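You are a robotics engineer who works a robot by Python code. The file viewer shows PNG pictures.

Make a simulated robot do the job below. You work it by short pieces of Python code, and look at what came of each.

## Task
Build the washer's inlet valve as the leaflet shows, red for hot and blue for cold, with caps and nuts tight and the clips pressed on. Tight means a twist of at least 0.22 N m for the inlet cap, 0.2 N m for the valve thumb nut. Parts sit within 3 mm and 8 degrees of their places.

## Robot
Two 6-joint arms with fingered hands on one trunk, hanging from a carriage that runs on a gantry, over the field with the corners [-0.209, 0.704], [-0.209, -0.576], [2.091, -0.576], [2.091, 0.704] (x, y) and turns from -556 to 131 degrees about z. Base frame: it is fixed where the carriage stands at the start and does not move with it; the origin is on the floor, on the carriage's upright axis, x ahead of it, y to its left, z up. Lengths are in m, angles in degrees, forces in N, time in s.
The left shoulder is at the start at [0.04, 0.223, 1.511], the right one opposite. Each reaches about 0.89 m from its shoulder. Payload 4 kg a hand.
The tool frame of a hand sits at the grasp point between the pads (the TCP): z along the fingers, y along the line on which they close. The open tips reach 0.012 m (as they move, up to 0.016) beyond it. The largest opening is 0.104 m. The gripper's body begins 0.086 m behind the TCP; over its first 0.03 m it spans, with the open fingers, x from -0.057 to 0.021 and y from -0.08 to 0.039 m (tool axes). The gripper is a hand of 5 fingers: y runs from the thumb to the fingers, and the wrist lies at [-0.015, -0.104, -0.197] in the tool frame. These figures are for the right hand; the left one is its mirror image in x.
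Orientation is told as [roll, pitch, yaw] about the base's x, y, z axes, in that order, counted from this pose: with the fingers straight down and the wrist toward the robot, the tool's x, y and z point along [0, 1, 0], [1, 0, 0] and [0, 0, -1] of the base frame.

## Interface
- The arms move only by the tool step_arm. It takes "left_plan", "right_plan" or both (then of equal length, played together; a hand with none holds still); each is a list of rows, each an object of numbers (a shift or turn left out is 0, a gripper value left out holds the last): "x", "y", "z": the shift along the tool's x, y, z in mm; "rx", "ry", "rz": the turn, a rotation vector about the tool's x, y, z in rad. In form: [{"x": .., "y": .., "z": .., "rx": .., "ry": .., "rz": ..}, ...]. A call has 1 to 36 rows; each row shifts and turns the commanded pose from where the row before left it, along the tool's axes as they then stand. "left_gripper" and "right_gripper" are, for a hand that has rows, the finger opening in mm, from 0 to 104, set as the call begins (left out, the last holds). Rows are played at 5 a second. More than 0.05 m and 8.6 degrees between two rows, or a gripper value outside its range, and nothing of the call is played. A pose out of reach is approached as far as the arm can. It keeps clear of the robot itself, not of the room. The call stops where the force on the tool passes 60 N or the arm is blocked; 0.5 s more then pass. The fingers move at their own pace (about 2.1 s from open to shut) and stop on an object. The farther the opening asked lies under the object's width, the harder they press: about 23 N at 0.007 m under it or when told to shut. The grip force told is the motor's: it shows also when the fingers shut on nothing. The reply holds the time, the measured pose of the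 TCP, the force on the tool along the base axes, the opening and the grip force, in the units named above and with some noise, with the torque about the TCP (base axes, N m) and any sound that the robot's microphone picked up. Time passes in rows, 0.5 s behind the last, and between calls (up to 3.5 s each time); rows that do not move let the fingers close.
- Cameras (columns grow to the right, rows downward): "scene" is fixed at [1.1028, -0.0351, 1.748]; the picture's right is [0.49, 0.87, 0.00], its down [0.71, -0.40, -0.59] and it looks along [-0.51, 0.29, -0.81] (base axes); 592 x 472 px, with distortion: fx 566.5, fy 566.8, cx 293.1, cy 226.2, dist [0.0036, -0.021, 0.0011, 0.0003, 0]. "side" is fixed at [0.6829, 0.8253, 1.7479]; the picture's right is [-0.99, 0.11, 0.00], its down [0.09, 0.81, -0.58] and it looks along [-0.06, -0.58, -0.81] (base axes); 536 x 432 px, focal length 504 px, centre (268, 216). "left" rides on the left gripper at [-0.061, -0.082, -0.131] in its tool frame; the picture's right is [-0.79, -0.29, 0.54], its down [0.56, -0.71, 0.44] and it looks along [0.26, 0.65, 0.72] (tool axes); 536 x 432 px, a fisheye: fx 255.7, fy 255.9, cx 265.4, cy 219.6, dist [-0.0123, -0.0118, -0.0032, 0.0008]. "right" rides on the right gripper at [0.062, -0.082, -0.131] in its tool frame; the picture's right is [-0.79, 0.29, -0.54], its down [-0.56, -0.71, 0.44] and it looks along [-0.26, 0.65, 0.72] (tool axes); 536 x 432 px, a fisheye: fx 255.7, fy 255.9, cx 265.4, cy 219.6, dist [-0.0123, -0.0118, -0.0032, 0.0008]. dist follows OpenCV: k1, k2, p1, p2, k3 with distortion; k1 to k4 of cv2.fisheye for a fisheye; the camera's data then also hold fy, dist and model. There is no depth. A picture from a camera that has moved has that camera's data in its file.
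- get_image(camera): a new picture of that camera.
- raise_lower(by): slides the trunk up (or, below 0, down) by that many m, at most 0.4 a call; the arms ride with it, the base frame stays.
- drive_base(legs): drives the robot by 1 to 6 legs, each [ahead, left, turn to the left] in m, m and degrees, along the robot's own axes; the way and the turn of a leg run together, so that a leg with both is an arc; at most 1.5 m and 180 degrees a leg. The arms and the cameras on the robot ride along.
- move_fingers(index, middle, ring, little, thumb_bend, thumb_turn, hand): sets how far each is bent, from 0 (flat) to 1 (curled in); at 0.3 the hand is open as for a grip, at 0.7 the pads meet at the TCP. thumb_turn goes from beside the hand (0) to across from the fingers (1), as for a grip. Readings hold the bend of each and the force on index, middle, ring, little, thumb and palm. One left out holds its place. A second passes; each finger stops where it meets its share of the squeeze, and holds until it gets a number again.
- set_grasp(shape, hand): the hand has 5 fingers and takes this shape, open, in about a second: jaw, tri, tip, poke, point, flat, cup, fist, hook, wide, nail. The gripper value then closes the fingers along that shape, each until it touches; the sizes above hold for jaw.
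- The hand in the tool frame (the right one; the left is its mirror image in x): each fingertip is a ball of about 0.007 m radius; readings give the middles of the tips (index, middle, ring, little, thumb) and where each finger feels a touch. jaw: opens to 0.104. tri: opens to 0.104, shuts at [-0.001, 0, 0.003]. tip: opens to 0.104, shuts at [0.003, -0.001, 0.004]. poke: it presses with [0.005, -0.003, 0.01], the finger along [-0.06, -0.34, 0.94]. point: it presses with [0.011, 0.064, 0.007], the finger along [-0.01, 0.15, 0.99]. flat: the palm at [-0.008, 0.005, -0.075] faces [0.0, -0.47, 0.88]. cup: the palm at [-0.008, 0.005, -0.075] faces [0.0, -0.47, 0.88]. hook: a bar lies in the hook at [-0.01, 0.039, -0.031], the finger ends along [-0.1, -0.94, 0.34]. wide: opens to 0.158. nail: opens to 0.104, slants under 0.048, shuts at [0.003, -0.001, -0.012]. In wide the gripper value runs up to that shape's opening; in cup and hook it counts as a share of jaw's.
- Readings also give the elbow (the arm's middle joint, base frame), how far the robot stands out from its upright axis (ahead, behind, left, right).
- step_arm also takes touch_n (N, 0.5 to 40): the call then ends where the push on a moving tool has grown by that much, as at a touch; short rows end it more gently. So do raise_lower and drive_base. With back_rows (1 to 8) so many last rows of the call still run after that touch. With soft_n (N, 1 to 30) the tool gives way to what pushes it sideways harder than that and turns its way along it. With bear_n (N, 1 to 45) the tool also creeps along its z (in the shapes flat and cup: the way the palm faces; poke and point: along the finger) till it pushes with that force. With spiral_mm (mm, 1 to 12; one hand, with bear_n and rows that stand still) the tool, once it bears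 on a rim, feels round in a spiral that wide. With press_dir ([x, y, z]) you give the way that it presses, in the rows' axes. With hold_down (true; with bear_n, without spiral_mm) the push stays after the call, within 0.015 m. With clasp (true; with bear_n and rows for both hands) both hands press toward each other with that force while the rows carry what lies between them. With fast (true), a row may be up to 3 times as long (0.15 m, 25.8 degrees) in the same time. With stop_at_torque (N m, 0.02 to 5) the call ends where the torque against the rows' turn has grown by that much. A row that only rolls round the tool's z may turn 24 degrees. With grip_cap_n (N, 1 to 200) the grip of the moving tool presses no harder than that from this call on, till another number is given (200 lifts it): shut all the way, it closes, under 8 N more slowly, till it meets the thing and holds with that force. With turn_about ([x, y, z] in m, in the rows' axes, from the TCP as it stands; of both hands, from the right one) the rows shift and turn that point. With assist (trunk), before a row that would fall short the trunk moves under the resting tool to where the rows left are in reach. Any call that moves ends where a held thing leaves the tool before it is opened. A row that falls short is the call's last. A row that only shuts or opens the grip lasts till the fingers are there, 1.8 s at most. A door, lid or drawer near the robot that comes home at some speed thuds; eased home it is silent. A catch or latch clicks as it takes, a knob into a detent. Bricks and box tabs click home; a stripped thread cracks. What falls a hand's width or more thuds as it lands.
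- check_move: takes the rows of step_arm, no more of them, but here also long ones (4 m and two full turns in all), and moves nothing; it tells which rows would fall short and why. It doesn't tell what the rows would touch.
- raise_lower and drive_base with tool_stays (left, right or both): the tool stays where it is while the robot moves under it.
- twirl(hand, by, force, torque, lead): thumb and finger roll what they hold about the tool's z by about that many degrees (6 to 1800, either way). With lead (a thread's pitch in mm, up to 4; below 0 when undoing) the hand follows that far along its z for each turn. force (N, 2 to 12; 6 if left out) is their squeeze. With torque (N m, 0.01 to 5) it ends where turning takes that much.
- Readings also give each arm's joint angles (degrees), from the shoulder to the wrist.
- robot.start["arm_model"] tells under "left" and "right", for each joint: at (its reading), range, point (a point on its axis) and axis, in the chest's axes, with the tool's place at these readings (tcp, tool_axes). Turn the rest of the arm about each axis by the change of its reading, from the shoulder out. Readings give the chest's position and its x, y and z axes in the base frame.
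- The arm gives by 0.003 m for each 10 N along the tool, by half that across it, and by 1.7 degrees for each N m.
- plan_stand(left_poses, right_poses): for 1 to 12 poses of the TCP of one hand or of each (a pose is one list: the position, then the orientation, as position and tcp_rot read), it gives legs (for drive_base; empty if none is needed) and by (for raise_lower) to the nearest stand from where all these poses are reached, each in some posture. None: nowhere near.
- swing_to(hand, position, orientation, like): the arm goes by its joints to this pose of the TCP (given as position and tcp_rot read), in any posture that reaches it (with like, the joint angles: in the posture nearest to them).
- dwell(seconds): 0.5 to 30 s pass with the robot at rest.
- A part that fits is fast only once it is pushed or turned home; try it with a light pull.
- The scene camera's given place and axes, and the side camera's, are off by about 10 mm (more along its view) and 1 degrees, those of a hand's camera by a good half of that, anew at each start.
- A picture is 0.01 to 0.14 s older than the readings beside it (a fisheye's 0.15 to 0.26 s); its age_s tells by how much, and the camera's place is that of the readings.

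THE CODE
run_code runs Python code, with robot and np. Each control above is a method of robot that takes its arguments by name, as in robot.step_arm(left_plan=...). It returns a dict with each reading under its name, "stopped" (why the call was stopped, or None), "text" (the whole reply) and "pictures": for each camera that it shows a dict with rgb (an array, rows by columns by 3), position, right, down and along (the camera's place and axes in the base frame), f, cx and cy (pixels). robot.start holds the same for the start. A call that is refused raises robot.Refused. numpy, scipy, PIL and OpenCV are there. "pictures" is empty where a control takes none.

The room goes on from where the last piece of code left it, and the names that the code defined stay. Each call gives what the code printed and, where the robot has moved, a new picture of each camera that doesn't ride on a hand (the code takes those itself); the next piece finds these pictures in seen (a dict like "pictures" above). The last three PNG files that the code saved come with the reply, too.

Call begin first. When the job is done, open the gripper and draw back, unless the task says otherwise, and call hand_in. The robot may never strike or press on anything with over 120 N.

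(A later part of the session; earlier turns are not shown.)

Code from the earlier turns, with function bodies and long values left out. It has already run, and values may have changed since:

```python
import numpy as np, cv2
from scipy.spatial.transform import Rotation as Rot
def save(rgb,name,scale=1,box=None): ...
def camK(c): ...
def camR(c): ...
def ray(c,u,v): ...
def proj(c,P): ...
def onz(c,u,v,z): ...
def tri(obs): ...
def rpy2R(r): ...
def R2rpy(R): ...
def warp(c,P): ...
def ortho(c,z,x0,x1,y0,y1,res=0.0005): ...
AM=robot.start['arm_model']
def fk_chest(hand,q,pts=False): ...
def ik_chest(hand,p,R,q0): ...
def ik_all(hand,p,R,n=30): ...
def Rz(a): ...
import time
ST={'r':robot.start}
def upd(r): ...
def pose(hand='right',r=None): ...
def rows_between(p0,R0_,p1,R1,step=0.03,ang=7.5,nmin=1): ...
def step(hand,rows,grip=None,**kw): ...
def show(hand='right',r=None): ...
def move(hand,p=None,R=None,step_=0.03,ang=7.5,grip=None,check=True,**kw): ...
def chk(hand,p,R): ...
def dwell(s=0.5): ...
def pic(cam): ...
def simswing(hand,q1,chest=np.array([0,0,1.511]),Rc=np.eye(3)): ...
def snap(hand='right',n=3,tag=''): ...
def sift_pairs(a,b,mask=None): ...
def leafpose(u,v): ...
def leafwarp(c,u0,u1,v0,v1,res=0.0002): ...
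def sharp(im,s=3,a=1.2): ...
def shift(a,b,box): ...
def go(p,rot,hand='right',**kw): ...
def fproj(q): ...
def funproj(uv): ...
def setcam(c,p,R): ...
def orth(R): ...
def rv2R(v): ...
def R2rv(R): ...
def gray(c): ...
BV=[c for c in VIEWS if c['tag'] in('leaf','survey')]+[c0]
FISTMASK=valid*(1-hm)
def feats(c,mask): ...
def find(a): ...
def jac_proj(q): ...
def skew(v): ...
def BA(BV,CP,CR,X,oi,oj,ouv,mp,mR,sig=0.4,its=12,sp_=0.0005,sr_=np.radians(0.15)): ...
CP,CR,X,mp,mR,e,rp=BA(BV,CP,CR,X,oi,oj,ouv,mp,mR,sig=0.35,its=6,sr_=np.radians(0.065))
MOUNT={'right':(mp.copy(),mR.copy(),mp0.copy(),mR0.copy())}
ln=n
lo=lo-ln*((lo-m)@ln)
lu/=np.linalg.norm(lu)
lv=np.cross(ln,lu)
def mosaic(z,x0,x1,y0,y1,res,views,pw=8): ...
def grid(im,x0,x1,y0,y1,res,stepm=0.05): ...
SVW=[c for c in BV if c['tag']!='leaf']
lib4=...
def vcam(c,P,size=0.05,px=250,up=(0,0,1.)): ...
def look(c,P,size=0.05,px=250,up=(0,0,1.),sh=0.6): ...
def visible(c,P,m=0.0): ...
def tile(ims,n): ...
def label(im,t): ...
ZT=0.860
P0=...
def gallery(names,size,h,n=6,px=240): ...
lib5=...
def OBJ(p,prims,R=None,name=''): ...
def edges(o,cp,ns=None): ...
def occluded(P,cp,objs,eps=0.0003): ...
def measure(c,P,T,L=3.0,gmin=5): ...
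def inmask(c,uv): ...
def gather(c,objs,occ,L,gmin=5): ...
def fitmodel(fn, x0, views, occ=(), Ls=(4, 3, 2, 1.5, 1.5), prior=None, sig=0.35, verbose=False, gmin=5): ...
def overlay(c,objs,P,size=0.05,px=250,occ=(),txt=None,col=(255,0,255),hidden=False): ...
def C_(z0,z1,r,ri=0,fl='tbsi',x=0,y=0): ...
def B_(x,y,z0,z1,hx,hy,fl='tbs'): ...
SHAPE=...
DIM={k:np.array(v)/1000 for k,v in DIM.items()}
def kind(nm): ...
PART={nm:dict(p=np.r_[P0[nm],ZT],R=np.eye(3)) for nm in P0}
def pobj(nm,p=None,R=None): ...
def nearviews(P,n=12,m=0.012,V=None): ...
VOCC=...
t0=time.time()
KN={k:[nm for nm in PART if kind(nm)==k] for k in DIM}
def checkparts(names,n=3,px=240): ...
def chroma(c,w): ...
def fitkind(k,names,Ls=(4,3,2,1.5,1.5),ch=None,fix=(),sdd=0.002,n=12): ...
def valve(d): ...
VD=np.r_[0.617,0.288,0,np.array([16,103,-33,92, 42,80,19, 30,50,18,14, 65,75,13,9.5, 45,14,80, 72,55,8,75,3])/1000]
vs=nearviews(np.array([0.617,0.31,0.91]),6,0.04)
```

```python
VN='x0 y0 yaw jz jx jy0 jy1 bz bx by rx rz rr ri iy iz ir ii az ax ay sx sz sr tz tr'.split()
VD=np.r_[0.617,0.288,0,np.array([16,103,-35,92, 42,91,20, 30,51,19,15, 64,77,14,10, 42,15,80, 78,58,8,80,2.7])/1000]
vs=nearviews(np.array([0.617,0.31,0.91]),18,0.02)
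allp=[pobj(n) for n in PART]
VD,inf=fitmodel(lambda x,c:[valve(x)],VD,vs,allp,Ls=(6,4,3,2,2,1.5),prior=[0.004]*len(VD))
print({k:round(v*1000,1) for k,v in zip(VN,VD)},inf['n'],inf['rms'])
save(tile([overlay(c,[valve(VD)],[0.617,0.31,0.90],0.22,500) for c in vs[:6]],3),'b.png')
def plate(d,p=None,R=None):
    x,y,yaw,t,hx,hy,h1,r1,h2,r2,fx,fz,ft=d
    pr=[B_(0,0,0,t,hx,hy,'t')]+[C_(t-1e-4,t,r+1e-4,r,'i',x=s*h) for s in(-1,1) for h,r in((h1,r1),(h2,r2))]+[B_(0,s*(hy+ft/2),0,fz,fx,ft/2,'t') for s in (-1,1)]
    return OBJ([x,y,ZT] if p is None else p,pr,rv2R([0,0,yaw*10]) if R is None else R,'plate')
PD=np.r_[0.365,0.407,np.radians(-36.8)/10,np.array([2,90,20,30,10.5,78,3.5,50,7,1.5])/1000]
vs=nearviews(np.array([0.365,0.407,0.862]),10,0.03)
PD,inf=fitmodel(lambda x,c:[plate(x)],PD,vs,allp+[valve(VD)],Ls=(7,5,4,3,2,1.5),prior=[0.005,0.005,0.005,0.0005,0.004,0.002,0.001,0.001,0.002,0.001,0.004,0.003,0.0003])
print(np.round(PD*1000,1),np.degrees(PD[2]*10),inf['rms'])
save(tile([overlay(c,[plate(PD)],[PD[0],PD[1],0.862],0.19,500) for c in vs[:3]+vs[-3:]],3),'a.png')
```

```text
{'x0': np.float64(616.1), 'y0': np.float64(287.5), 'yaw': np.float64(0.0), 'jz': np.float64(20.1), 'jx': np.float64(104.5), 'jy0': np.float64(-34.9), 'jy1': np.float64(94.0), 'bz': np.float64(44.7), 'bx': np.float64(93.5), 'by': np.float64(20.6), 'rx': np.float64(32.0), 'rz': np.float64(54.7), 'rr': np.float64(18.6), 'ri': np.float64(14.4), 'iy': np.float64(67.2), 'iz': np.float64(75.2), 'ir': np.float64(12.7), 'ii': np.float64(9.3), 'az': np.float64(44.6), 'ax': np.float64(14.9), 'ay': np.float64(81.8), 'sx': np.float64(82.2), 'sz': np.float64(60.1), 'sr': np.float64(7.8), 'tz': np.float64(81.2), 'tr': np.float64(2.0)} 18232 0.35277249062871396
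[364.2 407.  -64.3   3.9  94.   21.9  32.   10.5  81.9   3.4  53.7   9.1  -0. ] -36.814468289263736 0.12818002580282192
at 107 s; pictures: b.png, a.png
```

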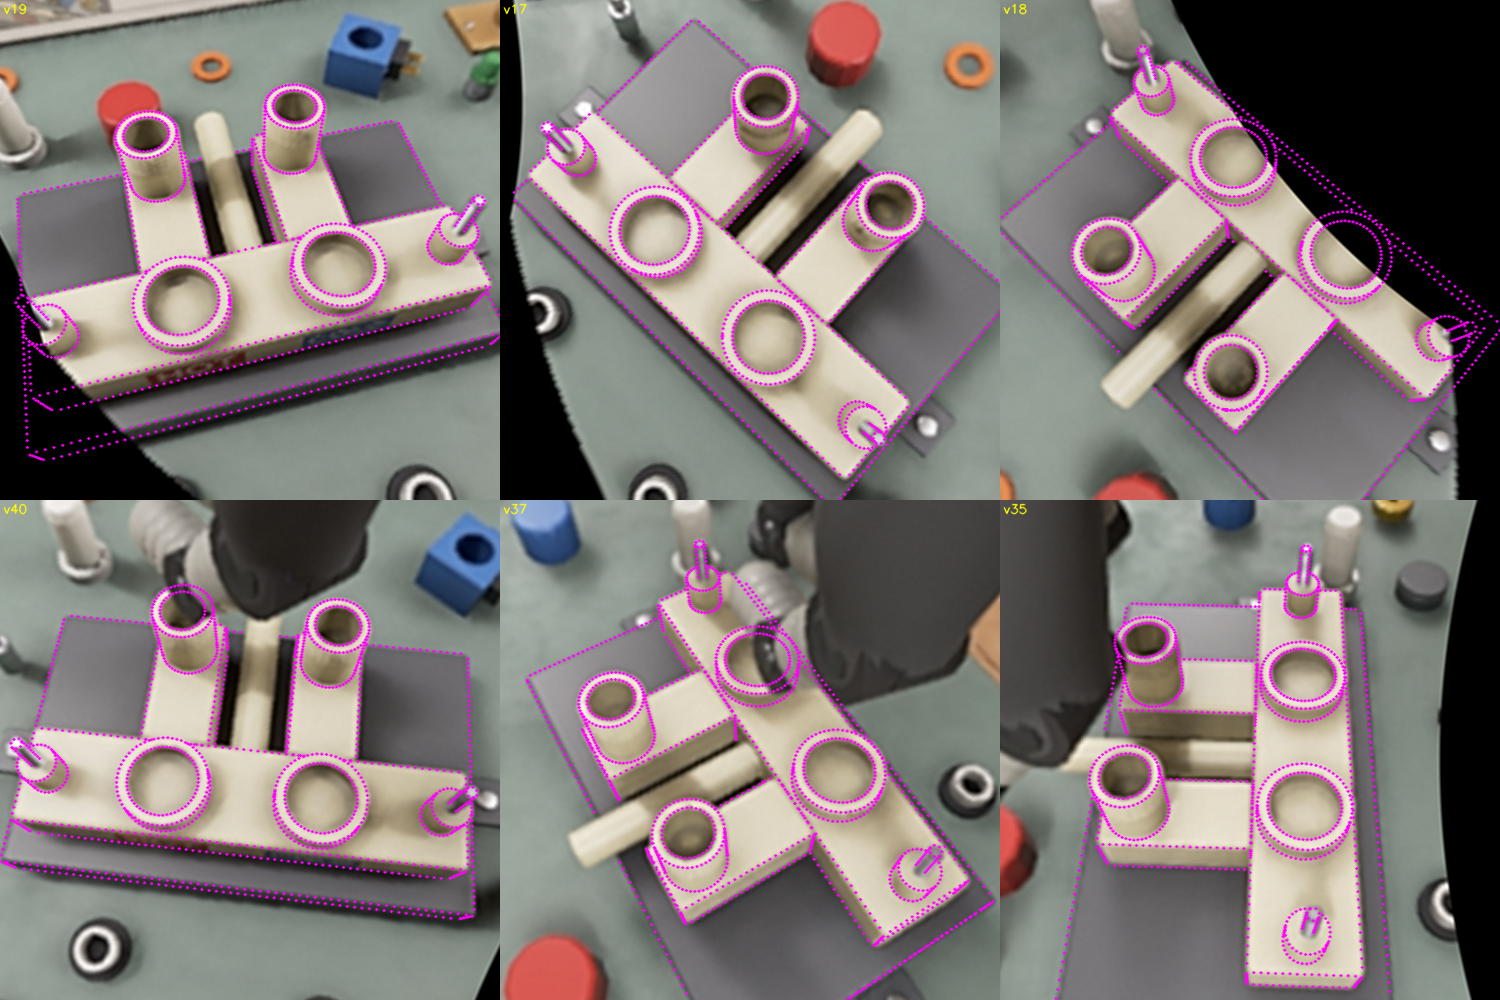

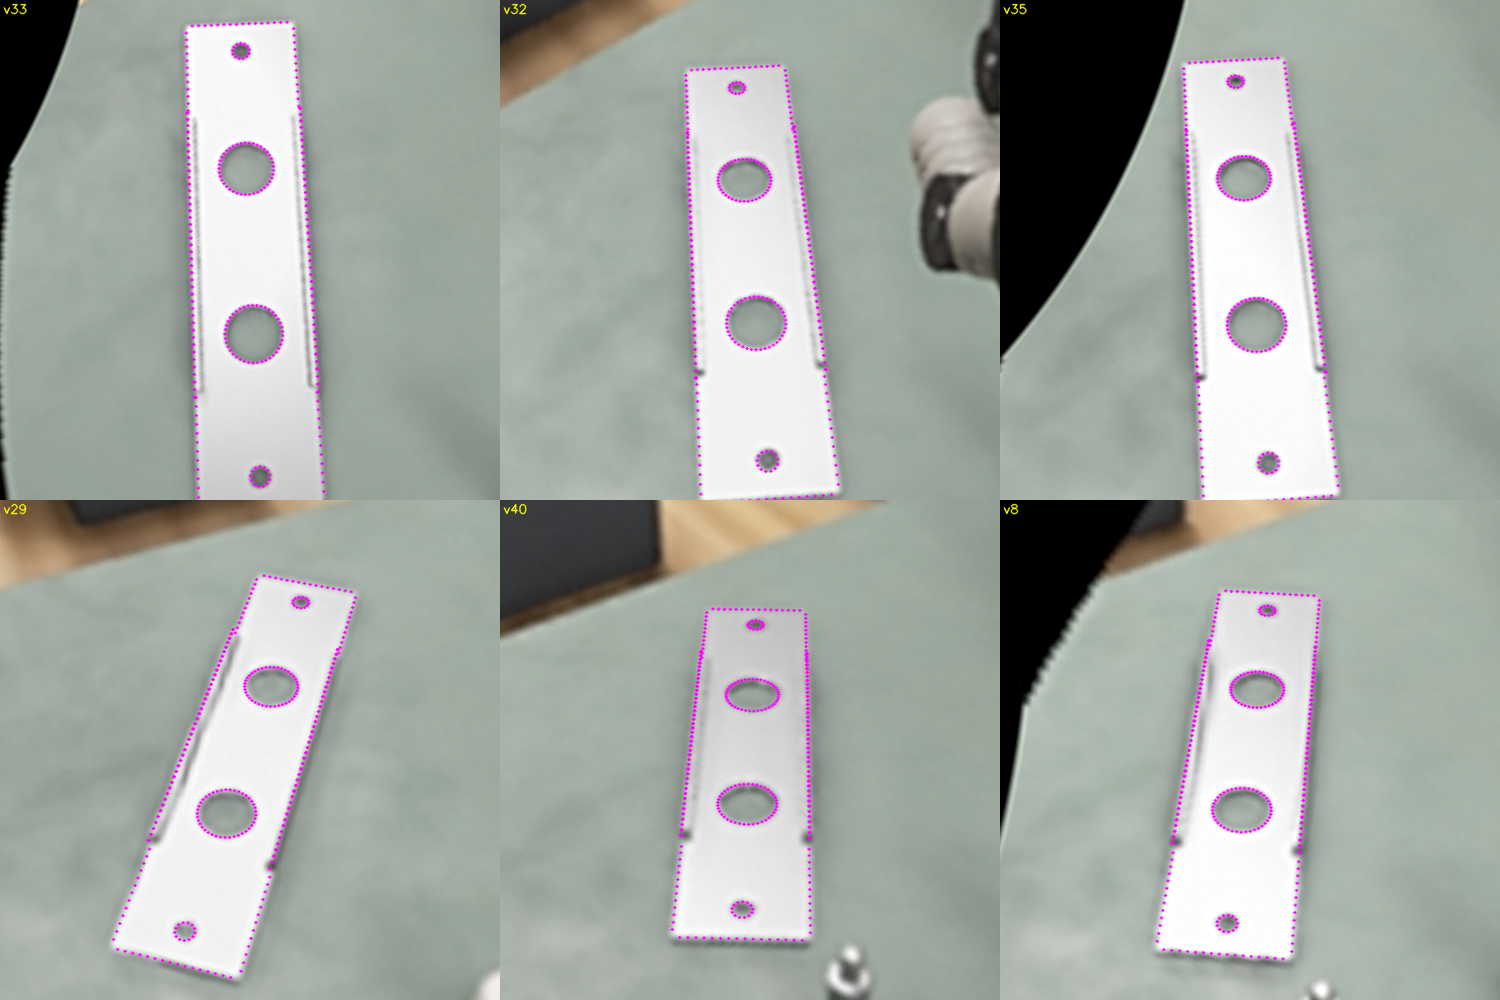

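```python
go([0.58,0.30,1.02],[0,0,90])
TIPS={}; ims=[]
for shp in ('tip','nail','tri'):
    upd(robot.set_grasp(shape=shp,hand='right'))
    print(shp)
    for w in (60,45,35,25,18,12,5):
        step('right',[dict(x=0)]*3,grip=w); r=dwell(0.5)
        T=np.array(r['right_fingertips'])*1000; TIPS[shp,w]=T
        print(w,round(r['right_width']*1000,1),'idx',T[0],'mid',T[1],'ring',T[2],'lit',T[3],'th',T[4],r['right_bend'])
        if w in(35,12):
            c=snap(tag='hand'); im=np.ascontiguousarray(cv2.resize(c['rgb'].astype(np.uint8),None,fx=2,fy=2,interpolation=cv2.INTER_CUBIC))
            for t in T:
                q=(t/1000-mp)@mR; u=fproj(q)*2+0.5; cv2.circle(im,(int(u[0]),int(u[1])),int(2*255*0.007/np.linalg.norm(q)),(255,0,255),1)
            ims.append(label(im[250:750,300:850],shp+str(w)))
save(tile(ims[0::2]+ims[1::2],3),'a.png')
```

```text
tip
60 60.9 idx [ 9.6 36.7  4.2] mid [-10.3  -3.7 -47.1] ring [-25.6  -8.5 -55.9] lit [-42.8  -9.9 -61.1] th [ -0.2 -38.3   3.2] [0.48, 0.93, 0.95, 0.96, 0.45, 1.0]
45 45.5 idx [ 7.2 29.1  3.8] mid [-10.   -4.6 -47.2] ring [-26.6  -7.9 -55. ] lit [-42.8  -9.9 -61.1] th [ -0.7 -30.3   1.9] [0.54, 0.93, 0.95, 0.96, 0.53, 1.0]
35 33.2 idx [ 7.7 23.8  3.9] mid [-10.   -4.6 -47.2] ring [-26.6  -7.9 -55. ] lit [-42.8  -9.9 -61.1] th [  0.  -24.6   3.4] [0.57, 0.93, 0.95, 0.96, 0.57, 1.0]
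25 24.0 idx [ 6.4 18.   4.1] mid [-10.   -4.6 -47.2] ring [-26.6  -7.9 -55. ] lit [-42.8  -9.9 -61.1] th [  0.3 -20.7   2.5] [0.61, 0.93, 0.95, 0.96, 0.6, 1.0]
18 19.3 idx [ 8.  14.4  4.1] mid [-10.   -4.6 -47.2] ring [-26.1  -7.1 -55.2] lit [-41.8  -9.9 -61.2] th [ -0.1 -17.    2.1] [0.64, 0.93, 0.95, 0.96, 0.63, 1.0]
12 10.6 idx [ 7.3 11.7  3.7] mid [-10.   -4.6 -47.2] ring [-26.1  -7.1 -55.2] lit [-42.4  -9.3 -62.6] th [ -0.2 -13.5   2.5] [0.66, 0.93, 0.95, 0.96, 0.66, 1.0]
5 4.6 idx [6.  8.6 4.2] mid [-10.   -4.6 -47.2] ring [-26.1  -7.1 -55.2] lit [-42.2  -9.6 -60.4] th [  0.4 -11.5   2.6] [0.68, 0.93, 0.95, 0.96, 0.69, 1.0]
nail
60 60.0 idx [ 9.2 36.  -4.1] mid [-10.   -4.6 -47.2] ring [-26.1  -7.1 -55.2] lit [-42.5 -10.1 -62.2] th [ -0.1 -37.4  -5.1] [0.51, 0.93, 0.95, 0.96, 0.38, 1.0]
45 43.9 idx [  9.1  28.5 -12.1] mid [-10.   -4.6 -47.2] ring [-26.   -7.1 -55.3] lit [-42.5 -10.1 -62.2] th [  1.1 -30.7 -13.4] [0.62, 0.93, 0.95, 0.96, 0.4, 1.0]
35 34.1 idx [  7.6  24.2 -10.8] mid [-10.   -4.6 -47.2] ring [-26.9  -7.8 -54.8] lit [-42.5 -10.1 -62.2] th [  1.3 -24.6 -13.6] [0.68, 0.93, 0.95, 0.96, 0.49, 1.0]
25 24.5 idx [  8.5  18.9 -11.9] mid [-10.   -4.6 -47.2] ring [-26.9  -7.8 -54.8] lit [-41.8  -9.5 -60.7] th [  1.4 -21.  -13.2] [0.71, 0.93, 0.95, 0.96, 0.5, 1.0]
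18 18.1 idx [  7.2  14.8 -12.7] mid [-10.   -4.6 -47.2] ring [-26.9  -7.8 -54.8] lit [-41.6 -10.  -61.9] th [  1.3 -16.7 -12.9] [0.73, 0.93, 0.95, 0.96, 0.5, 1.0]
12 11.5 idx [  6.9  11.3 -12.1] mid [-10.   -4.6 -47.2] ring [-26.9  -7.8 -54.8] lit [-41.6 -10.  -61.9] th [  1.1 -13.3 -12.9] [0.74, 0.93, 0.95, 0.96, 0.5, 1.0]
5 4.9 idx [  7.1   8.9 -12.3] mid [-10.   -4.6 -47.2] ring [-26.9  -7.8 -54.8] lit [-41.6 -10.  -60.7] th [  0.1 -11.3 -13. ] [0.75, 0.93, 0.95, 0.96, 0.52, 1.0]
tri
60 60.2 idx [ 9.1 37.8  4.1] mid [-10.4  36.7   4.1] ring [-26.9  -7.8 -54.8] lit [-41.2 -10.1 -61.9] th [  0.1 -37.5   3.1] [0.47, 0.47, 0.95, 0.96, 0.47, 0.99]
45 44.5 idx [ 7.5 30.   2.9] mid [-10.1  29.4   4.5] ring [-26.6  -7.9 -55.8] lit [-41.2 -10.1 -61.9] th [ -0.5 -29.6   3. ] [0.53, 0.53, 0.95, 0.96, 0.52, 1.0]
35 34.0 idx [ 8.2 25.   3. ] mid [-9.8 25.3  4.1] ring [-26.4  -6.3 -54.9] lit [-41.2 -10.1 -61.9] th [ -0.3 -24.8   3.1] [0.57, 0.56, 0.95, 0.96, 0.57, 1.0]
25 25.1 idx [ 7.2 19.4  3.7] mid [-8.9 20.4  3.8] ring [-26.4  -6.3 -54.9] lit [-41.2 -10.1 -61.9] th [  0.2 -20.4   2.9] [0.6, 0.6, 0.95, 0.96, 0.61, 1.0]
18 16.6 idx [ 7.9 16.1  4.5] mid [-9.2 15.8  4. ] ring [-26.4  -6.3 -54.9] lit [-41.2 -10.1 -61.9] th [ -0.1 -16.3   2.8] [0.63, 0.63, 0.95, 0.96, 0.63, 1.0]
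12 10.5 idx [ 6.9 12.7  3.8] mid [-9.9 12.8  4.5] ring [-26.1  -7.2 -54.4] lit [-41.2 -10.1 -61.9] th [  0.2 -13.8   2.9] [0.65, 0.65, 0.95, 0.96, 0.66, 1.0]
5 6.1 idx [6.2 8.8 4.1] mid [-10.2   8.8   3.4] ring [-26.1  -7.2 -54.4] lit [-41.2 -10.1 -61.9] th [  0.  -10.7   2.5] [0.69, 0.69, 0.95, 0.96, 0.68, 1.0]
at 153 s; pictures: scene, side, a.png
```

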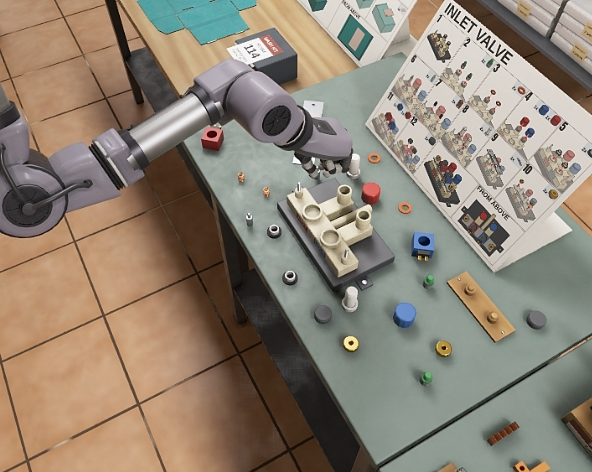

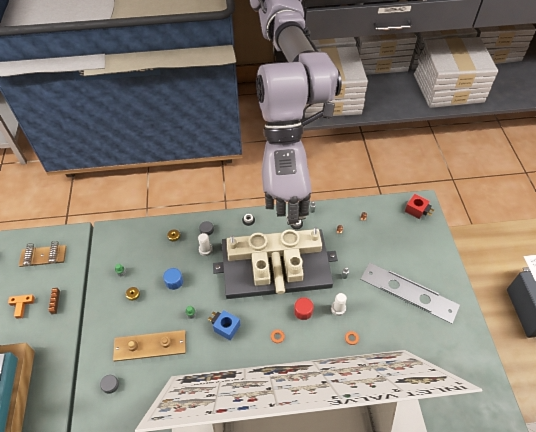

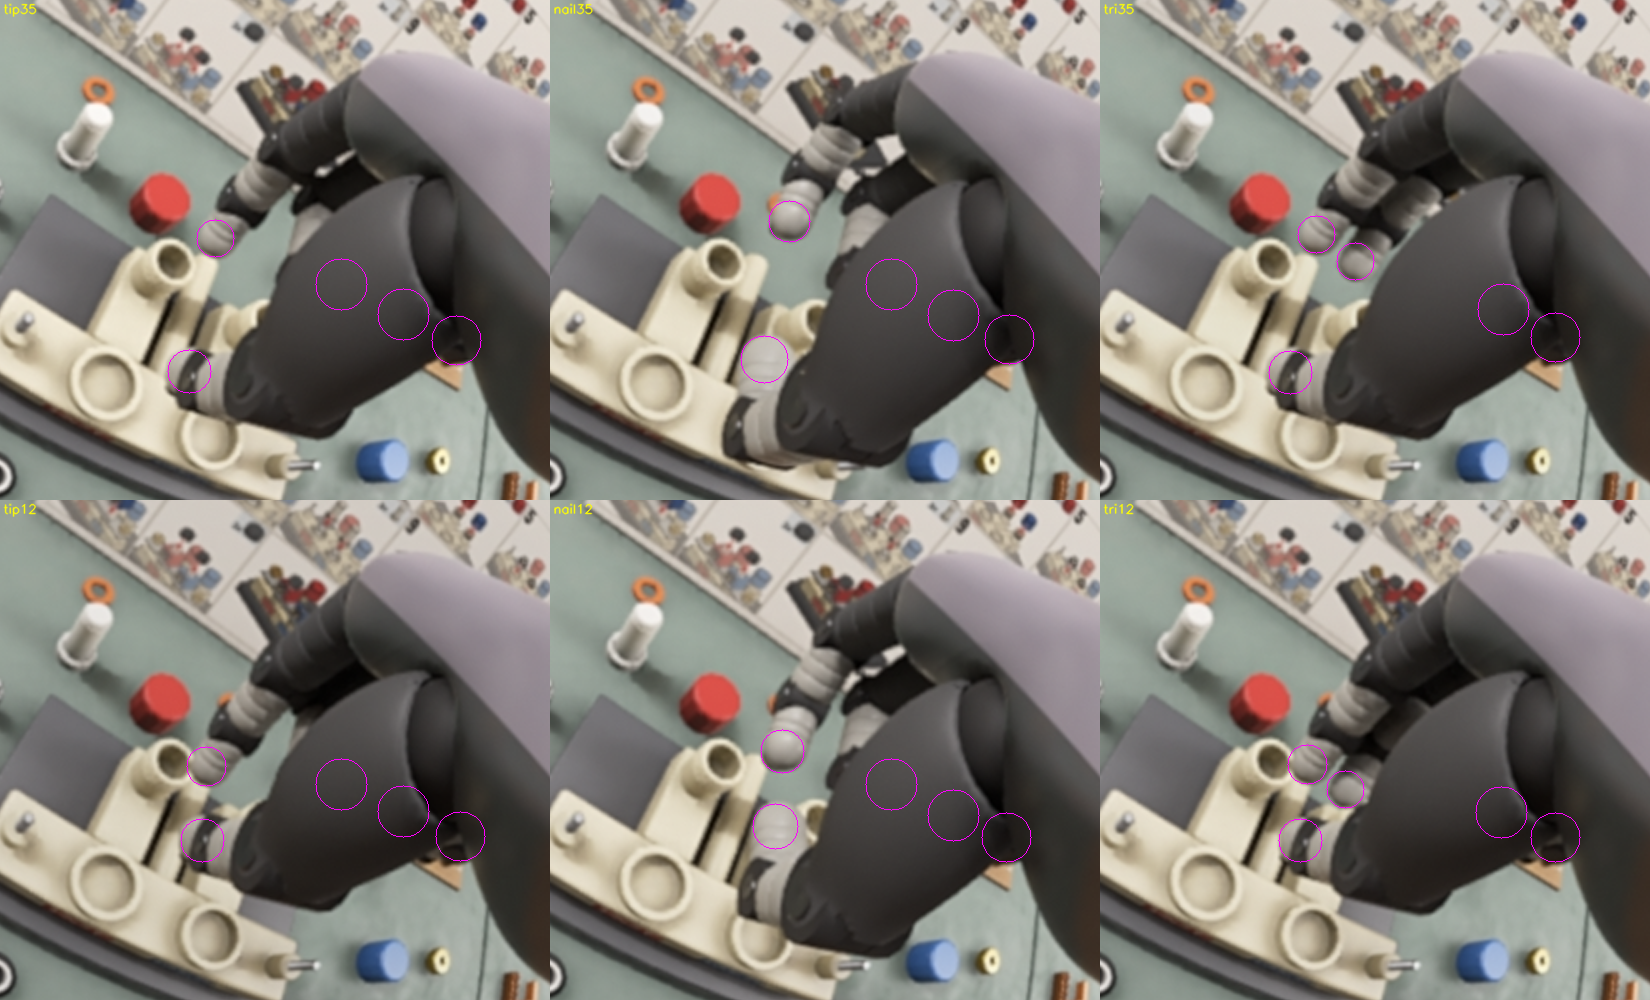

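```python
mpL=np.array([-0.061,-0.082,-0.131]); mRL=orth(np.array([[-0.79,-0.29,0.54],[0.56,-0.71,0.44],[0.26,0.65,0.72]]).T)
def hand_spheres(hand,p,R,shape='fist'):
    s=1 if hand=='right' else -1
    pts=[((0.0,0.01,-0.035),0.03),((-0.035,0.015,-0.04),0.028),((0.0,-0.03,-0.06),0.03),((-0.02,-0.005,-0.08),0.042),((-0.018,-0.04,-0.115),0.045),((-0.015,-0.075,-0.16),0.045),((-0.015,-0.104,-0.197),0.05),((0.062,-0.088,-0.138),0.022)]
    if shape!='fist': pts+=[((0,0.025,-0.005),0.022),((0,-0.025,-0.005),0.022),((-0.01,0.035,-0.045),0.03)]
    return [(p+R@(np.array(a)*[s,1,1]),r) for a,r in pts]
def arm_spheres(hand,q,cp,cR):
    p,R,P=fk_chest(hand,q,True); P=[cp+cR@x for x in P]
    ax=np.array(P[4]-P[3]); out=[]
    # forearm axis end
    m=AM[hand]; q2=np.array(q,float); q2[4]+=180; _,_,P2=fk_chest(hand,q2,True); e=(P[5]+cp+cR@P2[5])/2
    for s in np.linspace(0,1,6): out.append((P[4]+(e-P[4])*s,0.045))
    out+=[(P[3],0.075),(P[5],0.05),(P[4],0.06)]
    return out
def mind(A,B): 
    a=np.array([x for x,r in A]); ra=np.array([r for x,r in A]); b=np.array([x for x,r in B]); rb=np.array([r for x,r in B])
    return (np.linalg.norm(a[:,None]-b[None],axis=2)-ra[:,None]-rb[None]).min()
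CH=np.array([0.36,-0.138,1.511]); CHR=Rz(90)
RS=[]
for p in ([0.584,0.2875,0.92],[0.584,0.355,0.94],[0.584,0.2875,0.99],[0.584,0.355,1.0]):
    for yaw in (110,130):
        R=rpy2R([0,0,yaw]); q,e=ik_chest('right',CHR.T@(np.array(p)-CH),CHR.T@R,[0,10,0,100,20,-70,-20]); 
        RS+=hand_spheres('right',np.array(p),R,'tip')+arm_spheres('right',q,CH,CHR); print(np.round(q),round(e,1))
tg=np.array([0.616,0.32,0.93]); rs=np.random.RandomState(1); cand=[]
fm=cv2.erode(FISTMASK,np.ones((51,51),np.uint8),borderValue=0)[:,::-1]; vv,uu=np.where(fm)
t0=time.time()
while time.time()-t0<50:
    az=np.radians(rs.uniform(-30,40)); el=np.radians(rs.uniform(12,35)); D=rs.uniform(0.17,0.27)
    d=np.array([np.cos(az)*np.cos(el),np.sin(az)*np.cos(el),-np.sin(el)]); cp=tg-D*d
    j=rs.randint(len(uu)); dc=funproj([uu[j],vv[j]])
    Rc=rv2R(d*rs.uniform(0,2*np.pi))@Rot.align_vectors([d],[dc])[0].as_matrix(); R=Rc@mRL.T; p=cp-R@mpL
    H=hand_spheres('left',p,R)
    if min(x[2]-r for x,r in H)<0.955 or max(x[1]+r for x,r in H)>0.5 or mind(H,RS)<0.025: continue
    w=CHR.T@(p+R@[0.015,-0.104,-0.197]-CH)
    q,e=ik_chest('left',CHR.T@(p-CH),CHR.T@R,[0,10,0,90,20,-50,-20])
    if e>0.5 or q[1]<-10: continue
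    A=arm_spheres('left',q,CH,CHR)
    if min(x[2]-r for x,r in A)<0.96: continue
    cand.append((D,np.degrees(az),np.degrees(el),mind(H+A,RS),p,R,q,(uu[j],vv[j])))
cand.sort(key=lambda x:x[0]+x[1]*0.001)
for x in cand[:20]: print(np.round(x[:4],3),x[4],np.round(R2rpy(x[5])),np.round(x[6]),x[7])
```

```text
[ -8.  -2.   0.  97.  13. -55. -25.] 0.0
[ -4.   4.   0.  96.  29. -64. -45.] 0.0
[  3.  -1.   0.  89.  13. -58. -24.] 0.0
[  7.   3.   0.  87.  29. -66. -45.] 0.0
[ -8.  -2.   0. 110.  11. -67. -22.] 0.0
[ -5.   5.   0. 109.  28. -74. -39.] 0.0
[  3.  -2.   0. 100.  11. -69. -21.] 0.0
[  7.   4.   0.  98.  27. -75. -39.] 0.0
at 153 s; pictures: none, as the robot has not moved
```

```python
from collections import Counter
def search(T=40,CH=CH,CHR=CHR,azr=(-40,50),elr=(10,45),Dr=(0.17,0.32)):
    cnt=Counter(); cand=[]; t0=time.time()
    while time.time()-t0<T:
        az=np.radians(rs.uniform(*azr)); el=np.radians(rs.uniform(*elr)); D=rs.uniform(*Dr)
        d=np.array([np.cos(az)*np.cos(el),np.sin(az)*np.cos(el),-np.sin(el)]); cp=tg-D*d
        j=rs.randint(len(uu)); dc=funproj([uu[j],vv[j]])
        Rc=rv2R(d*rs.uniform(0,2*np.pi))@Rot.align_vectors([d],[dc])[0].as_matrix(); R=Rc@mRL.T; p=cp-R@mpL
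        H=hand_spheres('left',p,R)
        if min(x[2]-r for x,r in H)<0.945 or max(x[1]+r for x,r in H)>0.52: cnt['table']+=1; continue
        if mind(H,RS)<0.02: cnt['right']+=1; continue
        q,e=ik_chest('left',CHR.T@(p-CH),CHR.T@R,[0,10,0,90,rs.uniform(-100,100),-50,-20])
        if e>0.5: cnt['ik']+=1; continue
        A=arm_spheres('left',q,CH,CHR)
        if min(x[2]-r for x,r in A)<0.96: cnt['armlow']+=1; continue
        cand.append((D,np.degrees(az),np.degrees(el),mind(H+A,RS),p,R,q,(int(uu[j]),int(vv[j]))))
    print(cnt); return cand
cand=search(60)
cand.sort(key=lambda x:x[0]+x[2]*0.002)
for x in cand[:25]: print(np.round(x[:4],3),x[4],np.round(R2rpy(x[5])),np.round(x[6]),x[7])
```

```text
Counter({'table': 3746, 'right': 2006, 'ik': 697, 'armlow': 28})
[ 0.198 27.458 24.333  0.026] [0.5077 0.3921 0.9844] [-23. -51.  70.] [  10.  -20.    0.   57.  104.  -34. -116.] (461, 277)
[ 0.195 35.157 27.289  0.035] [0.4992 0.3817 0.9907] [-30. -50.  86.] [   4.  -21.    0.   61.  120.  -29. -128.] (467, 304)
[ 0.226 12.566 13.802  0.053] [0.463  0.4247 1.0091] [ 45. -47.  13.] [  10.  -18.    0.   65.   94.  -39. -145.] (462, 99)
[ 0.201 31.946 30.257  0.023] [0.5166 0.3827 0.9933] [-42. -46.  88.] [   8.  -21.    0.   58.  111.  -32. -109.] (434, 338)
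[ 0.216 33.324 24.607  0.031] [0.5021 0.3694 1.0006] [-15. -53.  64.] [   2.  -23.    0.   70.   94.  -35. -113.] (448, 278)
[ 0.223 31.282 23.139  0.067] [0.4658 0.3667 0.9584] [-33. -39.  88.] [ -0. -22.   0.  70.  91. -22. -94.] (466, 258)
[ 0.252 30.854 10.412  0.045] [0.4752 0.3296 1.037 ] [ 67. -45.  -7.] [  -6.  -21.    0.   81.   97.  -52. -162.] (438, 176)
[ 0.232 16.49  24.593  0.069] [0.4515 0.4183 0.9936] [  3. -45.  52.] [  6. -23.   0.  73.  66. -29. -96.] (502, 179)
[ 0.241 35.69  22.201  0.04 ] [0.4895 0.346  1.0318] [ -2. -62.  50.] [  -3.  -22.    0.   77.   99.  -43. -123.] (453, 290)
[ 0.257 18.735 14.945  0.083] [0.4365 0.3969 0.9939] [ 24. -48.  29.] [   3.  -18.    0.   75.   82.  -38. -120.] (458, 139)
[ 0.252  5.332 17.876  0.038] [0.4731 0.4222 1.0612] [ 79. -15. -11.] [  7. -23.   0.  53. -82.  42. -23.] (360, 29)
[ 0.258  2.489 15.807  0.048] [0.5047 0.2189 1.0275] [143.  50. -44.] [ 10. -17.   0.  62.  67. -95.  95.] (393, 126)
[ 0.262  8.828 15.09   0.035] [0.5032 0.355  1.0556] [ 68. -39. -39.] [  16.  -16.    0.   63.   86.  -76. -149.] (435, 218)
[ 0.262 -5.481 15.91   0.036] [0.5077 0.2751 1.0515] [143.  42. -37.] [ 16. -16.   0.  53.  78. -89.  97.] (327, 110)
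[ 0.272 -9.347 11.345  0.102] [0.4604 0.2377 0.9964] [ 95.  35. -98.] [  31.  -16.    0.   37.   48. -109.  119.] (454, 276)
[ 0.256  3.94  20.06   0.025] [0.515  0.3534 1.0943] [ 92.  -9. -41.] [ 10. -19.   0.  52. -93.  71. -25.] (416, 110)
[ 0.266 19.032 16.472  0.055] [0.4535 0.3834 1.0131] [ 58. -17.   2.] [  -0.  -23.    0.   63. -100.   33.    7.] (347, 82)
[ 0.269  7.301 16.206  0.04 ] [0.4744 0.4073 1.0166] [ 56. -23. -13.] [  10.  -22.    0.   74.   59.  -54. -139.] (368, 107)
[ 0.276  1.91  12.513  0.033] [0.5029 0.2862 1.0402] [115.  32. -45.] [  5. -18.   0.  72.  71. -83. 128.] (346, 154)
[ 0.261  7.233 20.399  0.078] [0.4447 0.4219 0.9512] [ -7. -33.  45.] [ 21. -14.   0.  31. -89.  36.  62.] (453, 154)
[ 0.269  9.379 17.56   0.058] [0.4707 0.3996 1.0463] [ 47. -51.  -9.] [  13.  -14.    0.   67.   90.  -60. -132.] (463, 187)
[ 0.266 -6.519 19.854  0.03 ] [0.5068 0.3452 1.1101] [109.   7. -49.] [ 17. -16.   0.  41. -91.  83. -51.] (383, 70)
[ 0.25   4.469 28.569  0.038] [0.4883 0.4049 0.9553] [-25. -26.  48.] [ 31. -15.   0.  16. -95.  41.  78.] (423, 219)
[ 0.265 24.927 21.184  0.05 ] [0.4816 0.3526 1.0547] [ 43. -51.   2.] [  -1.  -22.    0.   85.   79.  -54. -127.] (455, 226)
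[ 0.253  0.857 28.502  0.052] [0.478  0.452  1.0034] [ 11. -36.  26.] [ 22. -21.   0.  59.  53. -44. -92.] (472, 156)
at 153 s; pictures: none, as the robot has not moved
```

```python
# leaflet texture
LRES=0.0006; LU=np.arange(-0.20,0.215,LRES); LVv=np.arange(0.145,-0.15,-LRES); U_,V_=np.meshgrid(LU,LVv); LP=lo+U_[...,None]*lu+V_[...,None]*lv
def lwarp(c):
    uv=proj(c,LP).astype(np.float32); g=cv2.remap(gray(c),uv[...,0],uv[...,1],cv2.INTER_CUBIC); m=cv2.remap(c['mask'].astype(np.float32),uv[...,0],uv[...,1],cv2.INTER_LINEAR)
    return g,m
def lnorm(g,m):
    b=cv2.GaussianBlur(g*m,(0,0),14)/(cv2.GaussianBlur(m,(0,0),14)+1e-6); return (g/(b+1)-1)*m
acc=0;W=0
for c in BV:
    g,m=lwarp(c); D=np.linalg.norm(LP-c['position'],axis=-1); cs=np.abs((LP-c['position'])@ln)/D
    w=cv2.erode(m,np.ones((15,15)))*(0.2/D)**5*cs**3; acc=acc+lnorm(g,m)*w; W=W+w
LTEX=(acc/(W+1e-9)).astype(np.float32)
LT8=np.clip(128+cv2.GaussianBlur(LTEX,(0,0),1.5)*150,0,255).astype(np.uint8)
LPTS=cv2.goodFeaturesToTrack(LT8,260,0.02,16,blockSize=11).reshape(-1,2); LPTS=LPTS[(LPTS[:,0]>16)&(LPTS[:,1]>16)&(LPTS[:,0]<len(LU)-16)&(LPTS[:,1]<len(LVv)-16)]
lib6=r'''
def l3(p): return lo+(LU[0]+p[:,:1]*LRES)*lu+(LVv[0]-p[:,1:]*LRES)*lv
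def leafmatch(c):
    g,m=lwarp(c); n=lnorm(g,m); I=np.clip(128+cv2.GaussianBlur(n,(0,0),0.8)*150,0,255).astype(np.uint8)
    me=cv2.erode(m,np.ones((25,25))); p0=LPTS[me[LPTS[:,1].astype(int),LPTS[:,0].astype(int)]>0.99]
    if len(p0)<4: return np.zeros((0,3)),np.zeros((0,2))
    p1,st,er=cv2.calcOpticalFlowPyrLK(LT8,I,p0.astype(np.float32),None,winSize=(25,25),maxLevel=2)
    ok=[]
    for a,b,s in zip(p0,p1,st[:,0]):
        if not s or not(12<b[0]<I.shape[1]-12 and 12<b[1]<I.shape[0]-12): ok.append(False); continue
        A=cv2.getRectSubPix(LT8,(25,25),tuple(map(float,a))).ravel().astype(float); B=cv2.getRectSubPix(I,(25,25),tuple(map(float,b))).ravel().astype(float)
        ok.append(B.std()>1 and np.corrcoef(A,B)[0,1]>0.85)
    ok=np.array(ok); return l3(p0[ok]),proj(c,l3(p1[ok]))
def priorcam(c):
    a,b,a0,b0=MOUNT[c['hand']]
    p1=c['tp']+c['tR']@a; R1=c['tR']@b
    Rt=orth(c['raw'][1])@b0.T; p2=c['raw'][0]+Rt@(a-a0); R2=Rt@b
    return 0.6*p1+0.4*p2,orth(0.45*R1+0.55*R2)
def settcp(c):
    a,b=MOUNT[c['hand']][:2]; c['R']=camR(c)@b.T; c['p']=c['position']-c['R']@a
def localize(c,objs,occ=(),sp_=0.00045,sr_=0.05,Ls=(2.5,1.5,1.5),init=True,leaf=True,verbose=False):
    p0,R0_=priorcam(c)
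    if init: setcam(c,p0,R0_)
    sd=np.r_[[sp_]*3,[np.radians(sr_)]*3]
    for L in Ls:
        if leaf: Xl,ul=leafmatch(c)
        else: Xl,ul=np.zeros((0,3)),np.zeros((0,2))
        g=gather(c,objs,occ,L,8) if len(objs) else None
        Xs=[Xl,Xl];ms=[ul,ul];ns=[np.tile([1.,0],(len(Xl),1)),np.tile([0,1.],(len(Xl),1))];ws=[np.ones(len(Xl))*1.0]*2
        if g is not None: Xs.append(g['P']);ms.append(g['m']);ns.append(g['n']);ws.append(g['w']*0.25)
        Xs=np.vstack(Xs);ms=np.vstack(ms);ns=np.vstack(ns);w0=np.concatenate(ws)
        p,R=np.array(c['position']),camR(c)
        for it in range(6):
            q=(Xs-p)@R; r=((fproj(q)-ms)*ns).sum(1); Jq=np.einsum('ni,nij->nj',ns,jac_proj(q))
            J=np.c_[-Jq@R.T,np.einsum('ni,nij->nj',Jq,skew(q))]; s=max(0.3,L*0.25)*(3 if it<2 else 1); w=w0/(1+(r/s)**2)/0.35**2
            H=J.T@(J*w[:,None])+np.diag(1/sd**2); d=-np.linalg.solve(H,J.T@(w*r)+np.r_[p-p0,R2rv(R0_.T@R)]/sd**2)
            p=p+d[:3]; R=R@rv2R(d[3:])
        setcam(c,p,R)
    settcp(c); c['linfo']=dict(nl=len(Xl),ne=0 if g is None else len(g['w']),med=float(np.median(np.abs(r))) if len(r) else 0,dp=np.round((p-p0)*1000,2),dr=np.round(np.degrees(R2rv(R0_.T@R)),2),sd=np.round(np.sqrt(np.diag(np.linalg.inv(H)))[:3]*1000,2))
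    if verbose: print(c['linfo'])
    return c
'''
open('lib6.py','w').write(lib6); exec(lib6)
VALVE=valve(VD)
t0=time.time()
for c in BV[7::3]:
    d=dict(c); localize(d,[VALVE],allp); print(c['i'],d['linfo'],np.round((d['position']-c['position'])*1000,2))
print(time.time()-t0)
save(LT8,'a.png')
```

```text
17 {'nl': 163, 'ne': 1052, 'med': 0.19387116056726364, 'dp': array([-0.3 ,  0.24, -0.08]), 'dr': array([-0.01,  0.01,  0.02]), 'sd': array([0.1 , 0.09, 0.11])} [-0.2   0.13 -0.15]
20 {'nl': 173, 'ne': 1061, 'med': 0.1770167630264205, 'dp': array([-0.44, -0.39, -0.24]), 'dr': array([-0.05, -0.05, -0.02]), 'sd': array([0.14, 0.07, 0.19])} [-0.39 -0.27 -0.  ]
23 {'nl': 172, 'ne': 1119, 'med': 0.17645785165513495, 'dp': array([ 0.26, -0.6 ,  0.65]), 'dr': array([ 0.  , -0.05, -0.03]), 'sd': array([0.1 , 0.12, 0.13])} [-0.   -0.33  0.25]
26 {'nl': 114, 'ne': 1057, 'med': 0.1781966905271513, 'dp': array([ 0.41, -0.51,  0.36]), 'dr': array([-0.04, -0.02, -0.09]), 'sd': array([0.15, 0.11, 0.14])} [0.41 0.45 0.3 ]
29 {'nl': 114, 'ne': 1201, 'med': 0.2212924126987223, 'dp': array([-0.12, -0.31,  0.45]), 'dr': array([-0.06,  0.01,  0.04]), 'sd': array([0.12, 0.13, 0.12])} [-0.26 -0.14 -0.13]
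32 {'nl': 30, 'ne': 302, 'med': 0.26251787800960386, 'dp': array([ 0.64,  0.28, -0.24]), 'dr': array([ 0.02, -0.04, -0.07]), 'sd': array([0.17, 0.17, 0.21])} [ 0.51 -0.11 -0.06]
35 {'nl': 154, 'ne': 1123, 'med': 0.17729411746476903, 'dp': array([ 0.26,  0.14, -0.31]), 'dr': array([0.01, 0.04, 0.07]), 'sd': array([0.11, 0.11, 0.11])} [ 0.15  0.08 -0.36]
38 {'nl': 181, 'ne': 696, 'med': 0.17500764859882767, 'dp': array([-0.33,  0.31,  1.17]), 'dr': array([0.04, 0.07, 0.01]), 'sd': array([0.13, 0.13, 0.18])} [0.13 0.09 0.4 ]
8 {'nl': 176, 'ne': 1266, 'med': 0.16881134881689205, 'dp': array([ 0.33, -0.1 ,  0.18]), 'dr': array([-0.02, -0.01,  0.03]), 'sd': array([0.13, 0.1 , 0.14])} [-0.54 -0.   -0.13]
3.372688055038452
at 153 s; pictures: a.png
```

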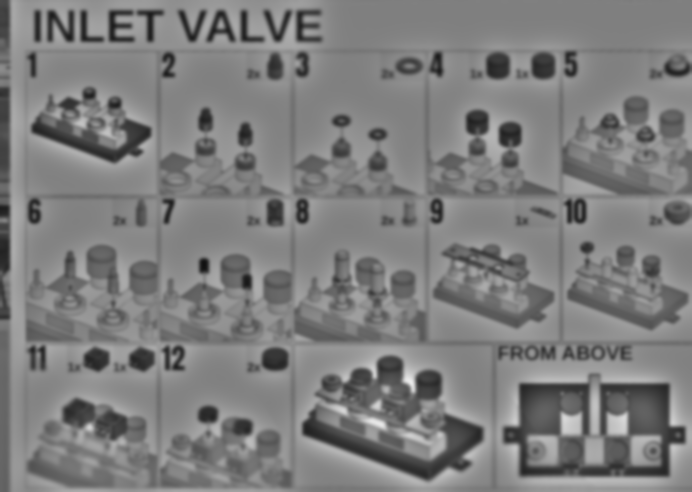

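```python
PLATE=plate(PD)
def statics(ex=()): return [VALVE]+[pobj(n) for n in PART if n not in ex and kind(n) in('cap','dia','tube','clip','coil','nut','filt')]+([PLATE] if 'plate' not in ex else [])
for rnd in range(2):
    for c in SVW: localize(c,statics(),(),init=False,Ls=(1.5,))
    vs=nearviews(np.array([0.617,0.31,0.91]),20,0.02,SVW)
    VD,inf=fitmodel(lambda x,c:[valve(x)],VD,vs,allp,Ls=(1.5,),prior=[0.002]*len(VD)); VALVE=valve(VD)
    print({k:round(float(v)*1000,1) for k,v in zip(VN,VD)},inf['rms'])
    for k in ('filt','cap','dia','nut','clip','coil','plg'): fitkind(k,KN[k],Ls=(1.5,))
    fitkind('tube',KN['tube'],Ls=(1.5,),fix=(2,)); fitkind('wash',KN['wash'],ch=(1,-0.5,-0.5),Ls=(1.5,)); fitkind('spr',KN['spr'],ch=(1,-0.5,-0.5),Ls=(1.5,),fix=(2,))
    D_=np.array([np.r_[c['tR'].T@(c['p']-c['tp'])*1000,np.degrees(R2rv(c['tR'].T@c['R']))] for c in SVW]); print(D_.mean(0),D_.std(0))
```

```text
{'x0': 616.1, 'y0': 287.5, 'yaw': 0.0, 'jz': 20.0, 'jx': 104.5, 'jy0': -34.9, 'jy1': 94.1, 'bz': 44.7, 'bx': 93.6, 'by': 20.6, 'rx': 32.0, 'rz': 54.7, 'rr': 18.6, 'ri': 14.4, 'iy': 67.1, 'iz': 75.3, 'ir': 12.7, 'ii': 9.3, 'az': 44.5, 'ax': 14.9, 'ay': 81.8, 'sx': 82.2, 'sz': 60.0, 'sr': 7.8, 'tz': 81.1, 'tr': 2.0} 0.29637273846749496
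filt [14.6  8.3 17.4  9.  29.7  5.3] [array([0.7893, 0.4061]), array([0.9286, 0.2978])] 2318 0.37
cap [26.7 17.1] [array([0.5758, 0.4244]), array([0.8216, 0.3312])] 2502 0.31
dia [ 2.1 13.6 14.1  9.2  6. ] [array([0.5595, 0.2207]), array([0.6611, 0.1991])] 3721 0.2
nut [ 5.1  7.  14.6 11.9  3.3] [array([0.8219, 0.2252]), array([0.9013, 0.3527])] 2159 0.28
clip [14.  13.7] [array([0.7521, 0.2129]), array([0.9343, 0.5244])] 1778 0.28
coil [28.4 17.7 17.8 10.2  8.8 13.7 26.2 10.7] [array([0.2957, 0.2143]), array([0.7225, 0.4411])] 3299 0.2
plg [24.   5.6 33.7  1.9] [array([0.4823, 0.358 ]), array([0.5202, 0.1893])] 1343 0.31
tube [ 9.8 13.9 49.  10.1 52.6  8.6] [array([0.5085, 0.4274]), array([0.756 , 0.2641])] 3219 0.27
wash [ 3.2 12.8  5.9] [array([0.4949, 0.4877]), array([0.631 , 0.4687])] 2407 0.2
spr [17.2  5.8  4. ] [array([0.4718, 0.2497]), array([0.4139, 0.2225])] 1053 0.37
[-0.0546 -0.0236  0.0568 -0.0048  0.0085 -0.01  ] [0.4571 0.5369 0.5246 0.0713 0.0601 0.0668]
{'x0': 616.1, 'y0': 287.5, 'yaw': 0.0, 'jz': 19.9, 'jx': 104.5, 'jy0': -34.9, 'jy1': 94.1, 'bz': 44.6, 'bx': 93.6, 'by': 20.6, 'rx': 32.0, 'rz': 54.7, 'rr': 18.6, 'ri': 14.4, 'iy': 67.1, 'iz': 75.3, 'ir': 12.7, 'ii': 9.3, 'az': 44.5, 'ax': 14.9, 'ay': 81.8, 'sx': 82.1, 'sz': 60.0, 'sr': 7.8, 'tz': 81.1, 'tr': 2.1} 0.29121511315468596
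filt [14.4  8.4 17.3  8.9 29.6  5.3] [array([0.7894, 0.4061]), array([0.9286, 0.2978])] 2327 0.36
cap [26.7 17.2] [array([0.5758, 0.4244]), array([0.8217, 0.3311])] 2503 0.3
dia [ 2.  13.6 14.1  9.2  6. ] [array([0.5595, 0.2207]), array([0.6611, 0.199 ])] 3748 0.19
nut [ 5.   7.2 14.4 12.   3.3] [array([0.822 , 0.2252]), array([0.9014, 0.3527])] 2191 0.28
clip [14.  13.8] [array([0.7521, 0.2129]), array([0.9344, 0.5245])] 1781 0.28
coil [28.3 17.7 17.8 10.2  8.9 13.7 26.2 10.7] [array([0.2957, 0.2143]), array([0.7226, 0.4411])] 3351 0.2
plg [24.1  5.6 33.7  1.9] [array([0.4824, 0.358 ]), array([0.5201, 0.1893])] 1374 0.3
tube [ 9.8 13.9 49.  10.1 52.6  8.6] [array([0.5085, 0.4274]), array([0.756 , 0.2641])] 3216 0.27
wash [ 3.2 12.8  5.9] [array([0.4949, 0.4877]), array([0.631 , 0.4687])] 2406 0.21
spr [17.2  5.8  4. ] [array([0.4718, 0.2497]), array([0.4139, 0.2225])] 1048 0.36
[-0.0493 -0.0334  0.0596 -0.0047  0.0102 -0.0097] [0.47   0.5438 0.5241 0.0738 0.0627 0.0682]
at 153 s; pictures: none, as the robot has not moved
```

```python
upd(robot.set_grasp(shape='fist',hand='left'))
go([0.52,0.28,1.04],[0,0,110])
upd(robot.drive_base(legs=[[0,-0.19,0]])); show(); show('left'); print(ST['r']['chest position'])
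CH=np.array(ST['r']['chest position'])
for p,rp_ in (([0.45,0.41,1.0],[10,-47,45]),([0.455,0.42,1.0],[25,-47,30]),([0.46,0.42,1.005],[40,-47,15]),([0.46,0.41,0.99],[0,-47,50])):
    R=rpy2R(rp_); p=np.array(p); cp=p+R@mpL; Rc=R@mRL
    q,e=ik_chest('left',CHR.T@(p-CH),CHR.T@R,[6,-20,0,73,66,-29,-96]); H=hand_spheres('left',p,R); A=arm_spheres('left',q,CH,CHR)
    print(cp,np.round(q),round(e,1),round(mind(H+A,RS),3),round(min(x[2]-r for x,r in H+A),3),[np.round(fproj((np.array(t)-cp)@Rc)) for t in ([0.584,0.2875,0.91],[0.584,0.355,0.99],[0.648,0.2875,0.98],[0.534,0.2875,0.93])])
    print(chk('left',p,R).split('\n')[0])
```

```text
right p [0.7112, 0.2826, 1.0412] rot [-0.4, 0.0, 109.9] F [0.3, -0.1, -0.1] T [0.02, -0.02, -0.03] w 0.0061 gf 0.1 ff [0.0, 0.0, 0.0, 0.0, 0.0, 0.0] q [-10.8, 21.8, 0.0, 117.9, 27.9, -68.6, -9.8]
left p [0.0929, 0.2821, 1.1314] rot [0.1, 0.2, 70.1] F [0.3, 0.4, 0.2] T [0.01, -0.03, 0.01] w 0.0001 gf 0.0 ff [0.0, 0.0, 0.0, 0.1, 0.1, 0.0] q [-5.9, 23.7, 0.0, 130.5, 29.1, -84.0, -2.0]
[0.3935, -0.1376, 1.5105]
[0.4078 0.2507 1.0208] [   3.  -19.    0.   79.   72.  -33. -102.] 0.0 0.069 0.988 [array([531., 198.]), array([415., 146.]), array([487.,  91.]), array([523., 221.])]
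left hand would fall short: row 5, 6, 7, 8, 9 (row 5: the arm would meet the robot's body; short by 0.043 m and 5.0 degrees; the last pose is in reach with the trunk moved by -0.6 m; with assist the robot looks for a place from which the rows are in reach)
[0.403  0.2622 1.0034] [   6.  -17.    0.   75.   80.  -36. -117.] 0.0 0.062 0.981 [array([523., 145.]), array([396., 123.]), array([455.,  56.]), array([521., 160.])]
left hand would fall short: row 5, 6, 7, 8, 9 (row 5: the arm would meet the robot's body; short by 0.047 m and 7.0 degrees; the last pose is in reach with the trunk moved by -0.6 m; with assist the robot looks for a place from which the rows are in reach)
[0.3967 0.2675 0.9867] [   8.  -15.    0.   71.   90.  -41. -134.] 0.0 0.057 0.964 [array([503., 108.]), array([377., 118.]), array([423.,  43.]), array([500., 116.])]
left hand would fall short: row 5, 6, 7, 8, 9 (row 5: the arm would meet the robot's body; short by 0.046 m and 7.0 degrees; the last pose is in reach with the trunk moved by -0.6 m; with assist the robot looks for a place from which the rows are in reach)
[0.4092 0.2546 1.0194] [  6. -18.   0.  74.  75. -35. -97.] 0.0 0.064 0.979 [array([523., 225.]), array([411., 159.]), array([491., 114.]), array([514., 246.])]
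left hand would fall short: row 5, 6, 7, 8, 9 (row 5: the arm would meet the robot's body; short by 0.031 m and 4.0 degrees; the last pose is in reach with the trunk moved by -0.6 m; with assist the robot looks for a place from which the rows are in reach)
at 158 s; pictures: scene, side
```

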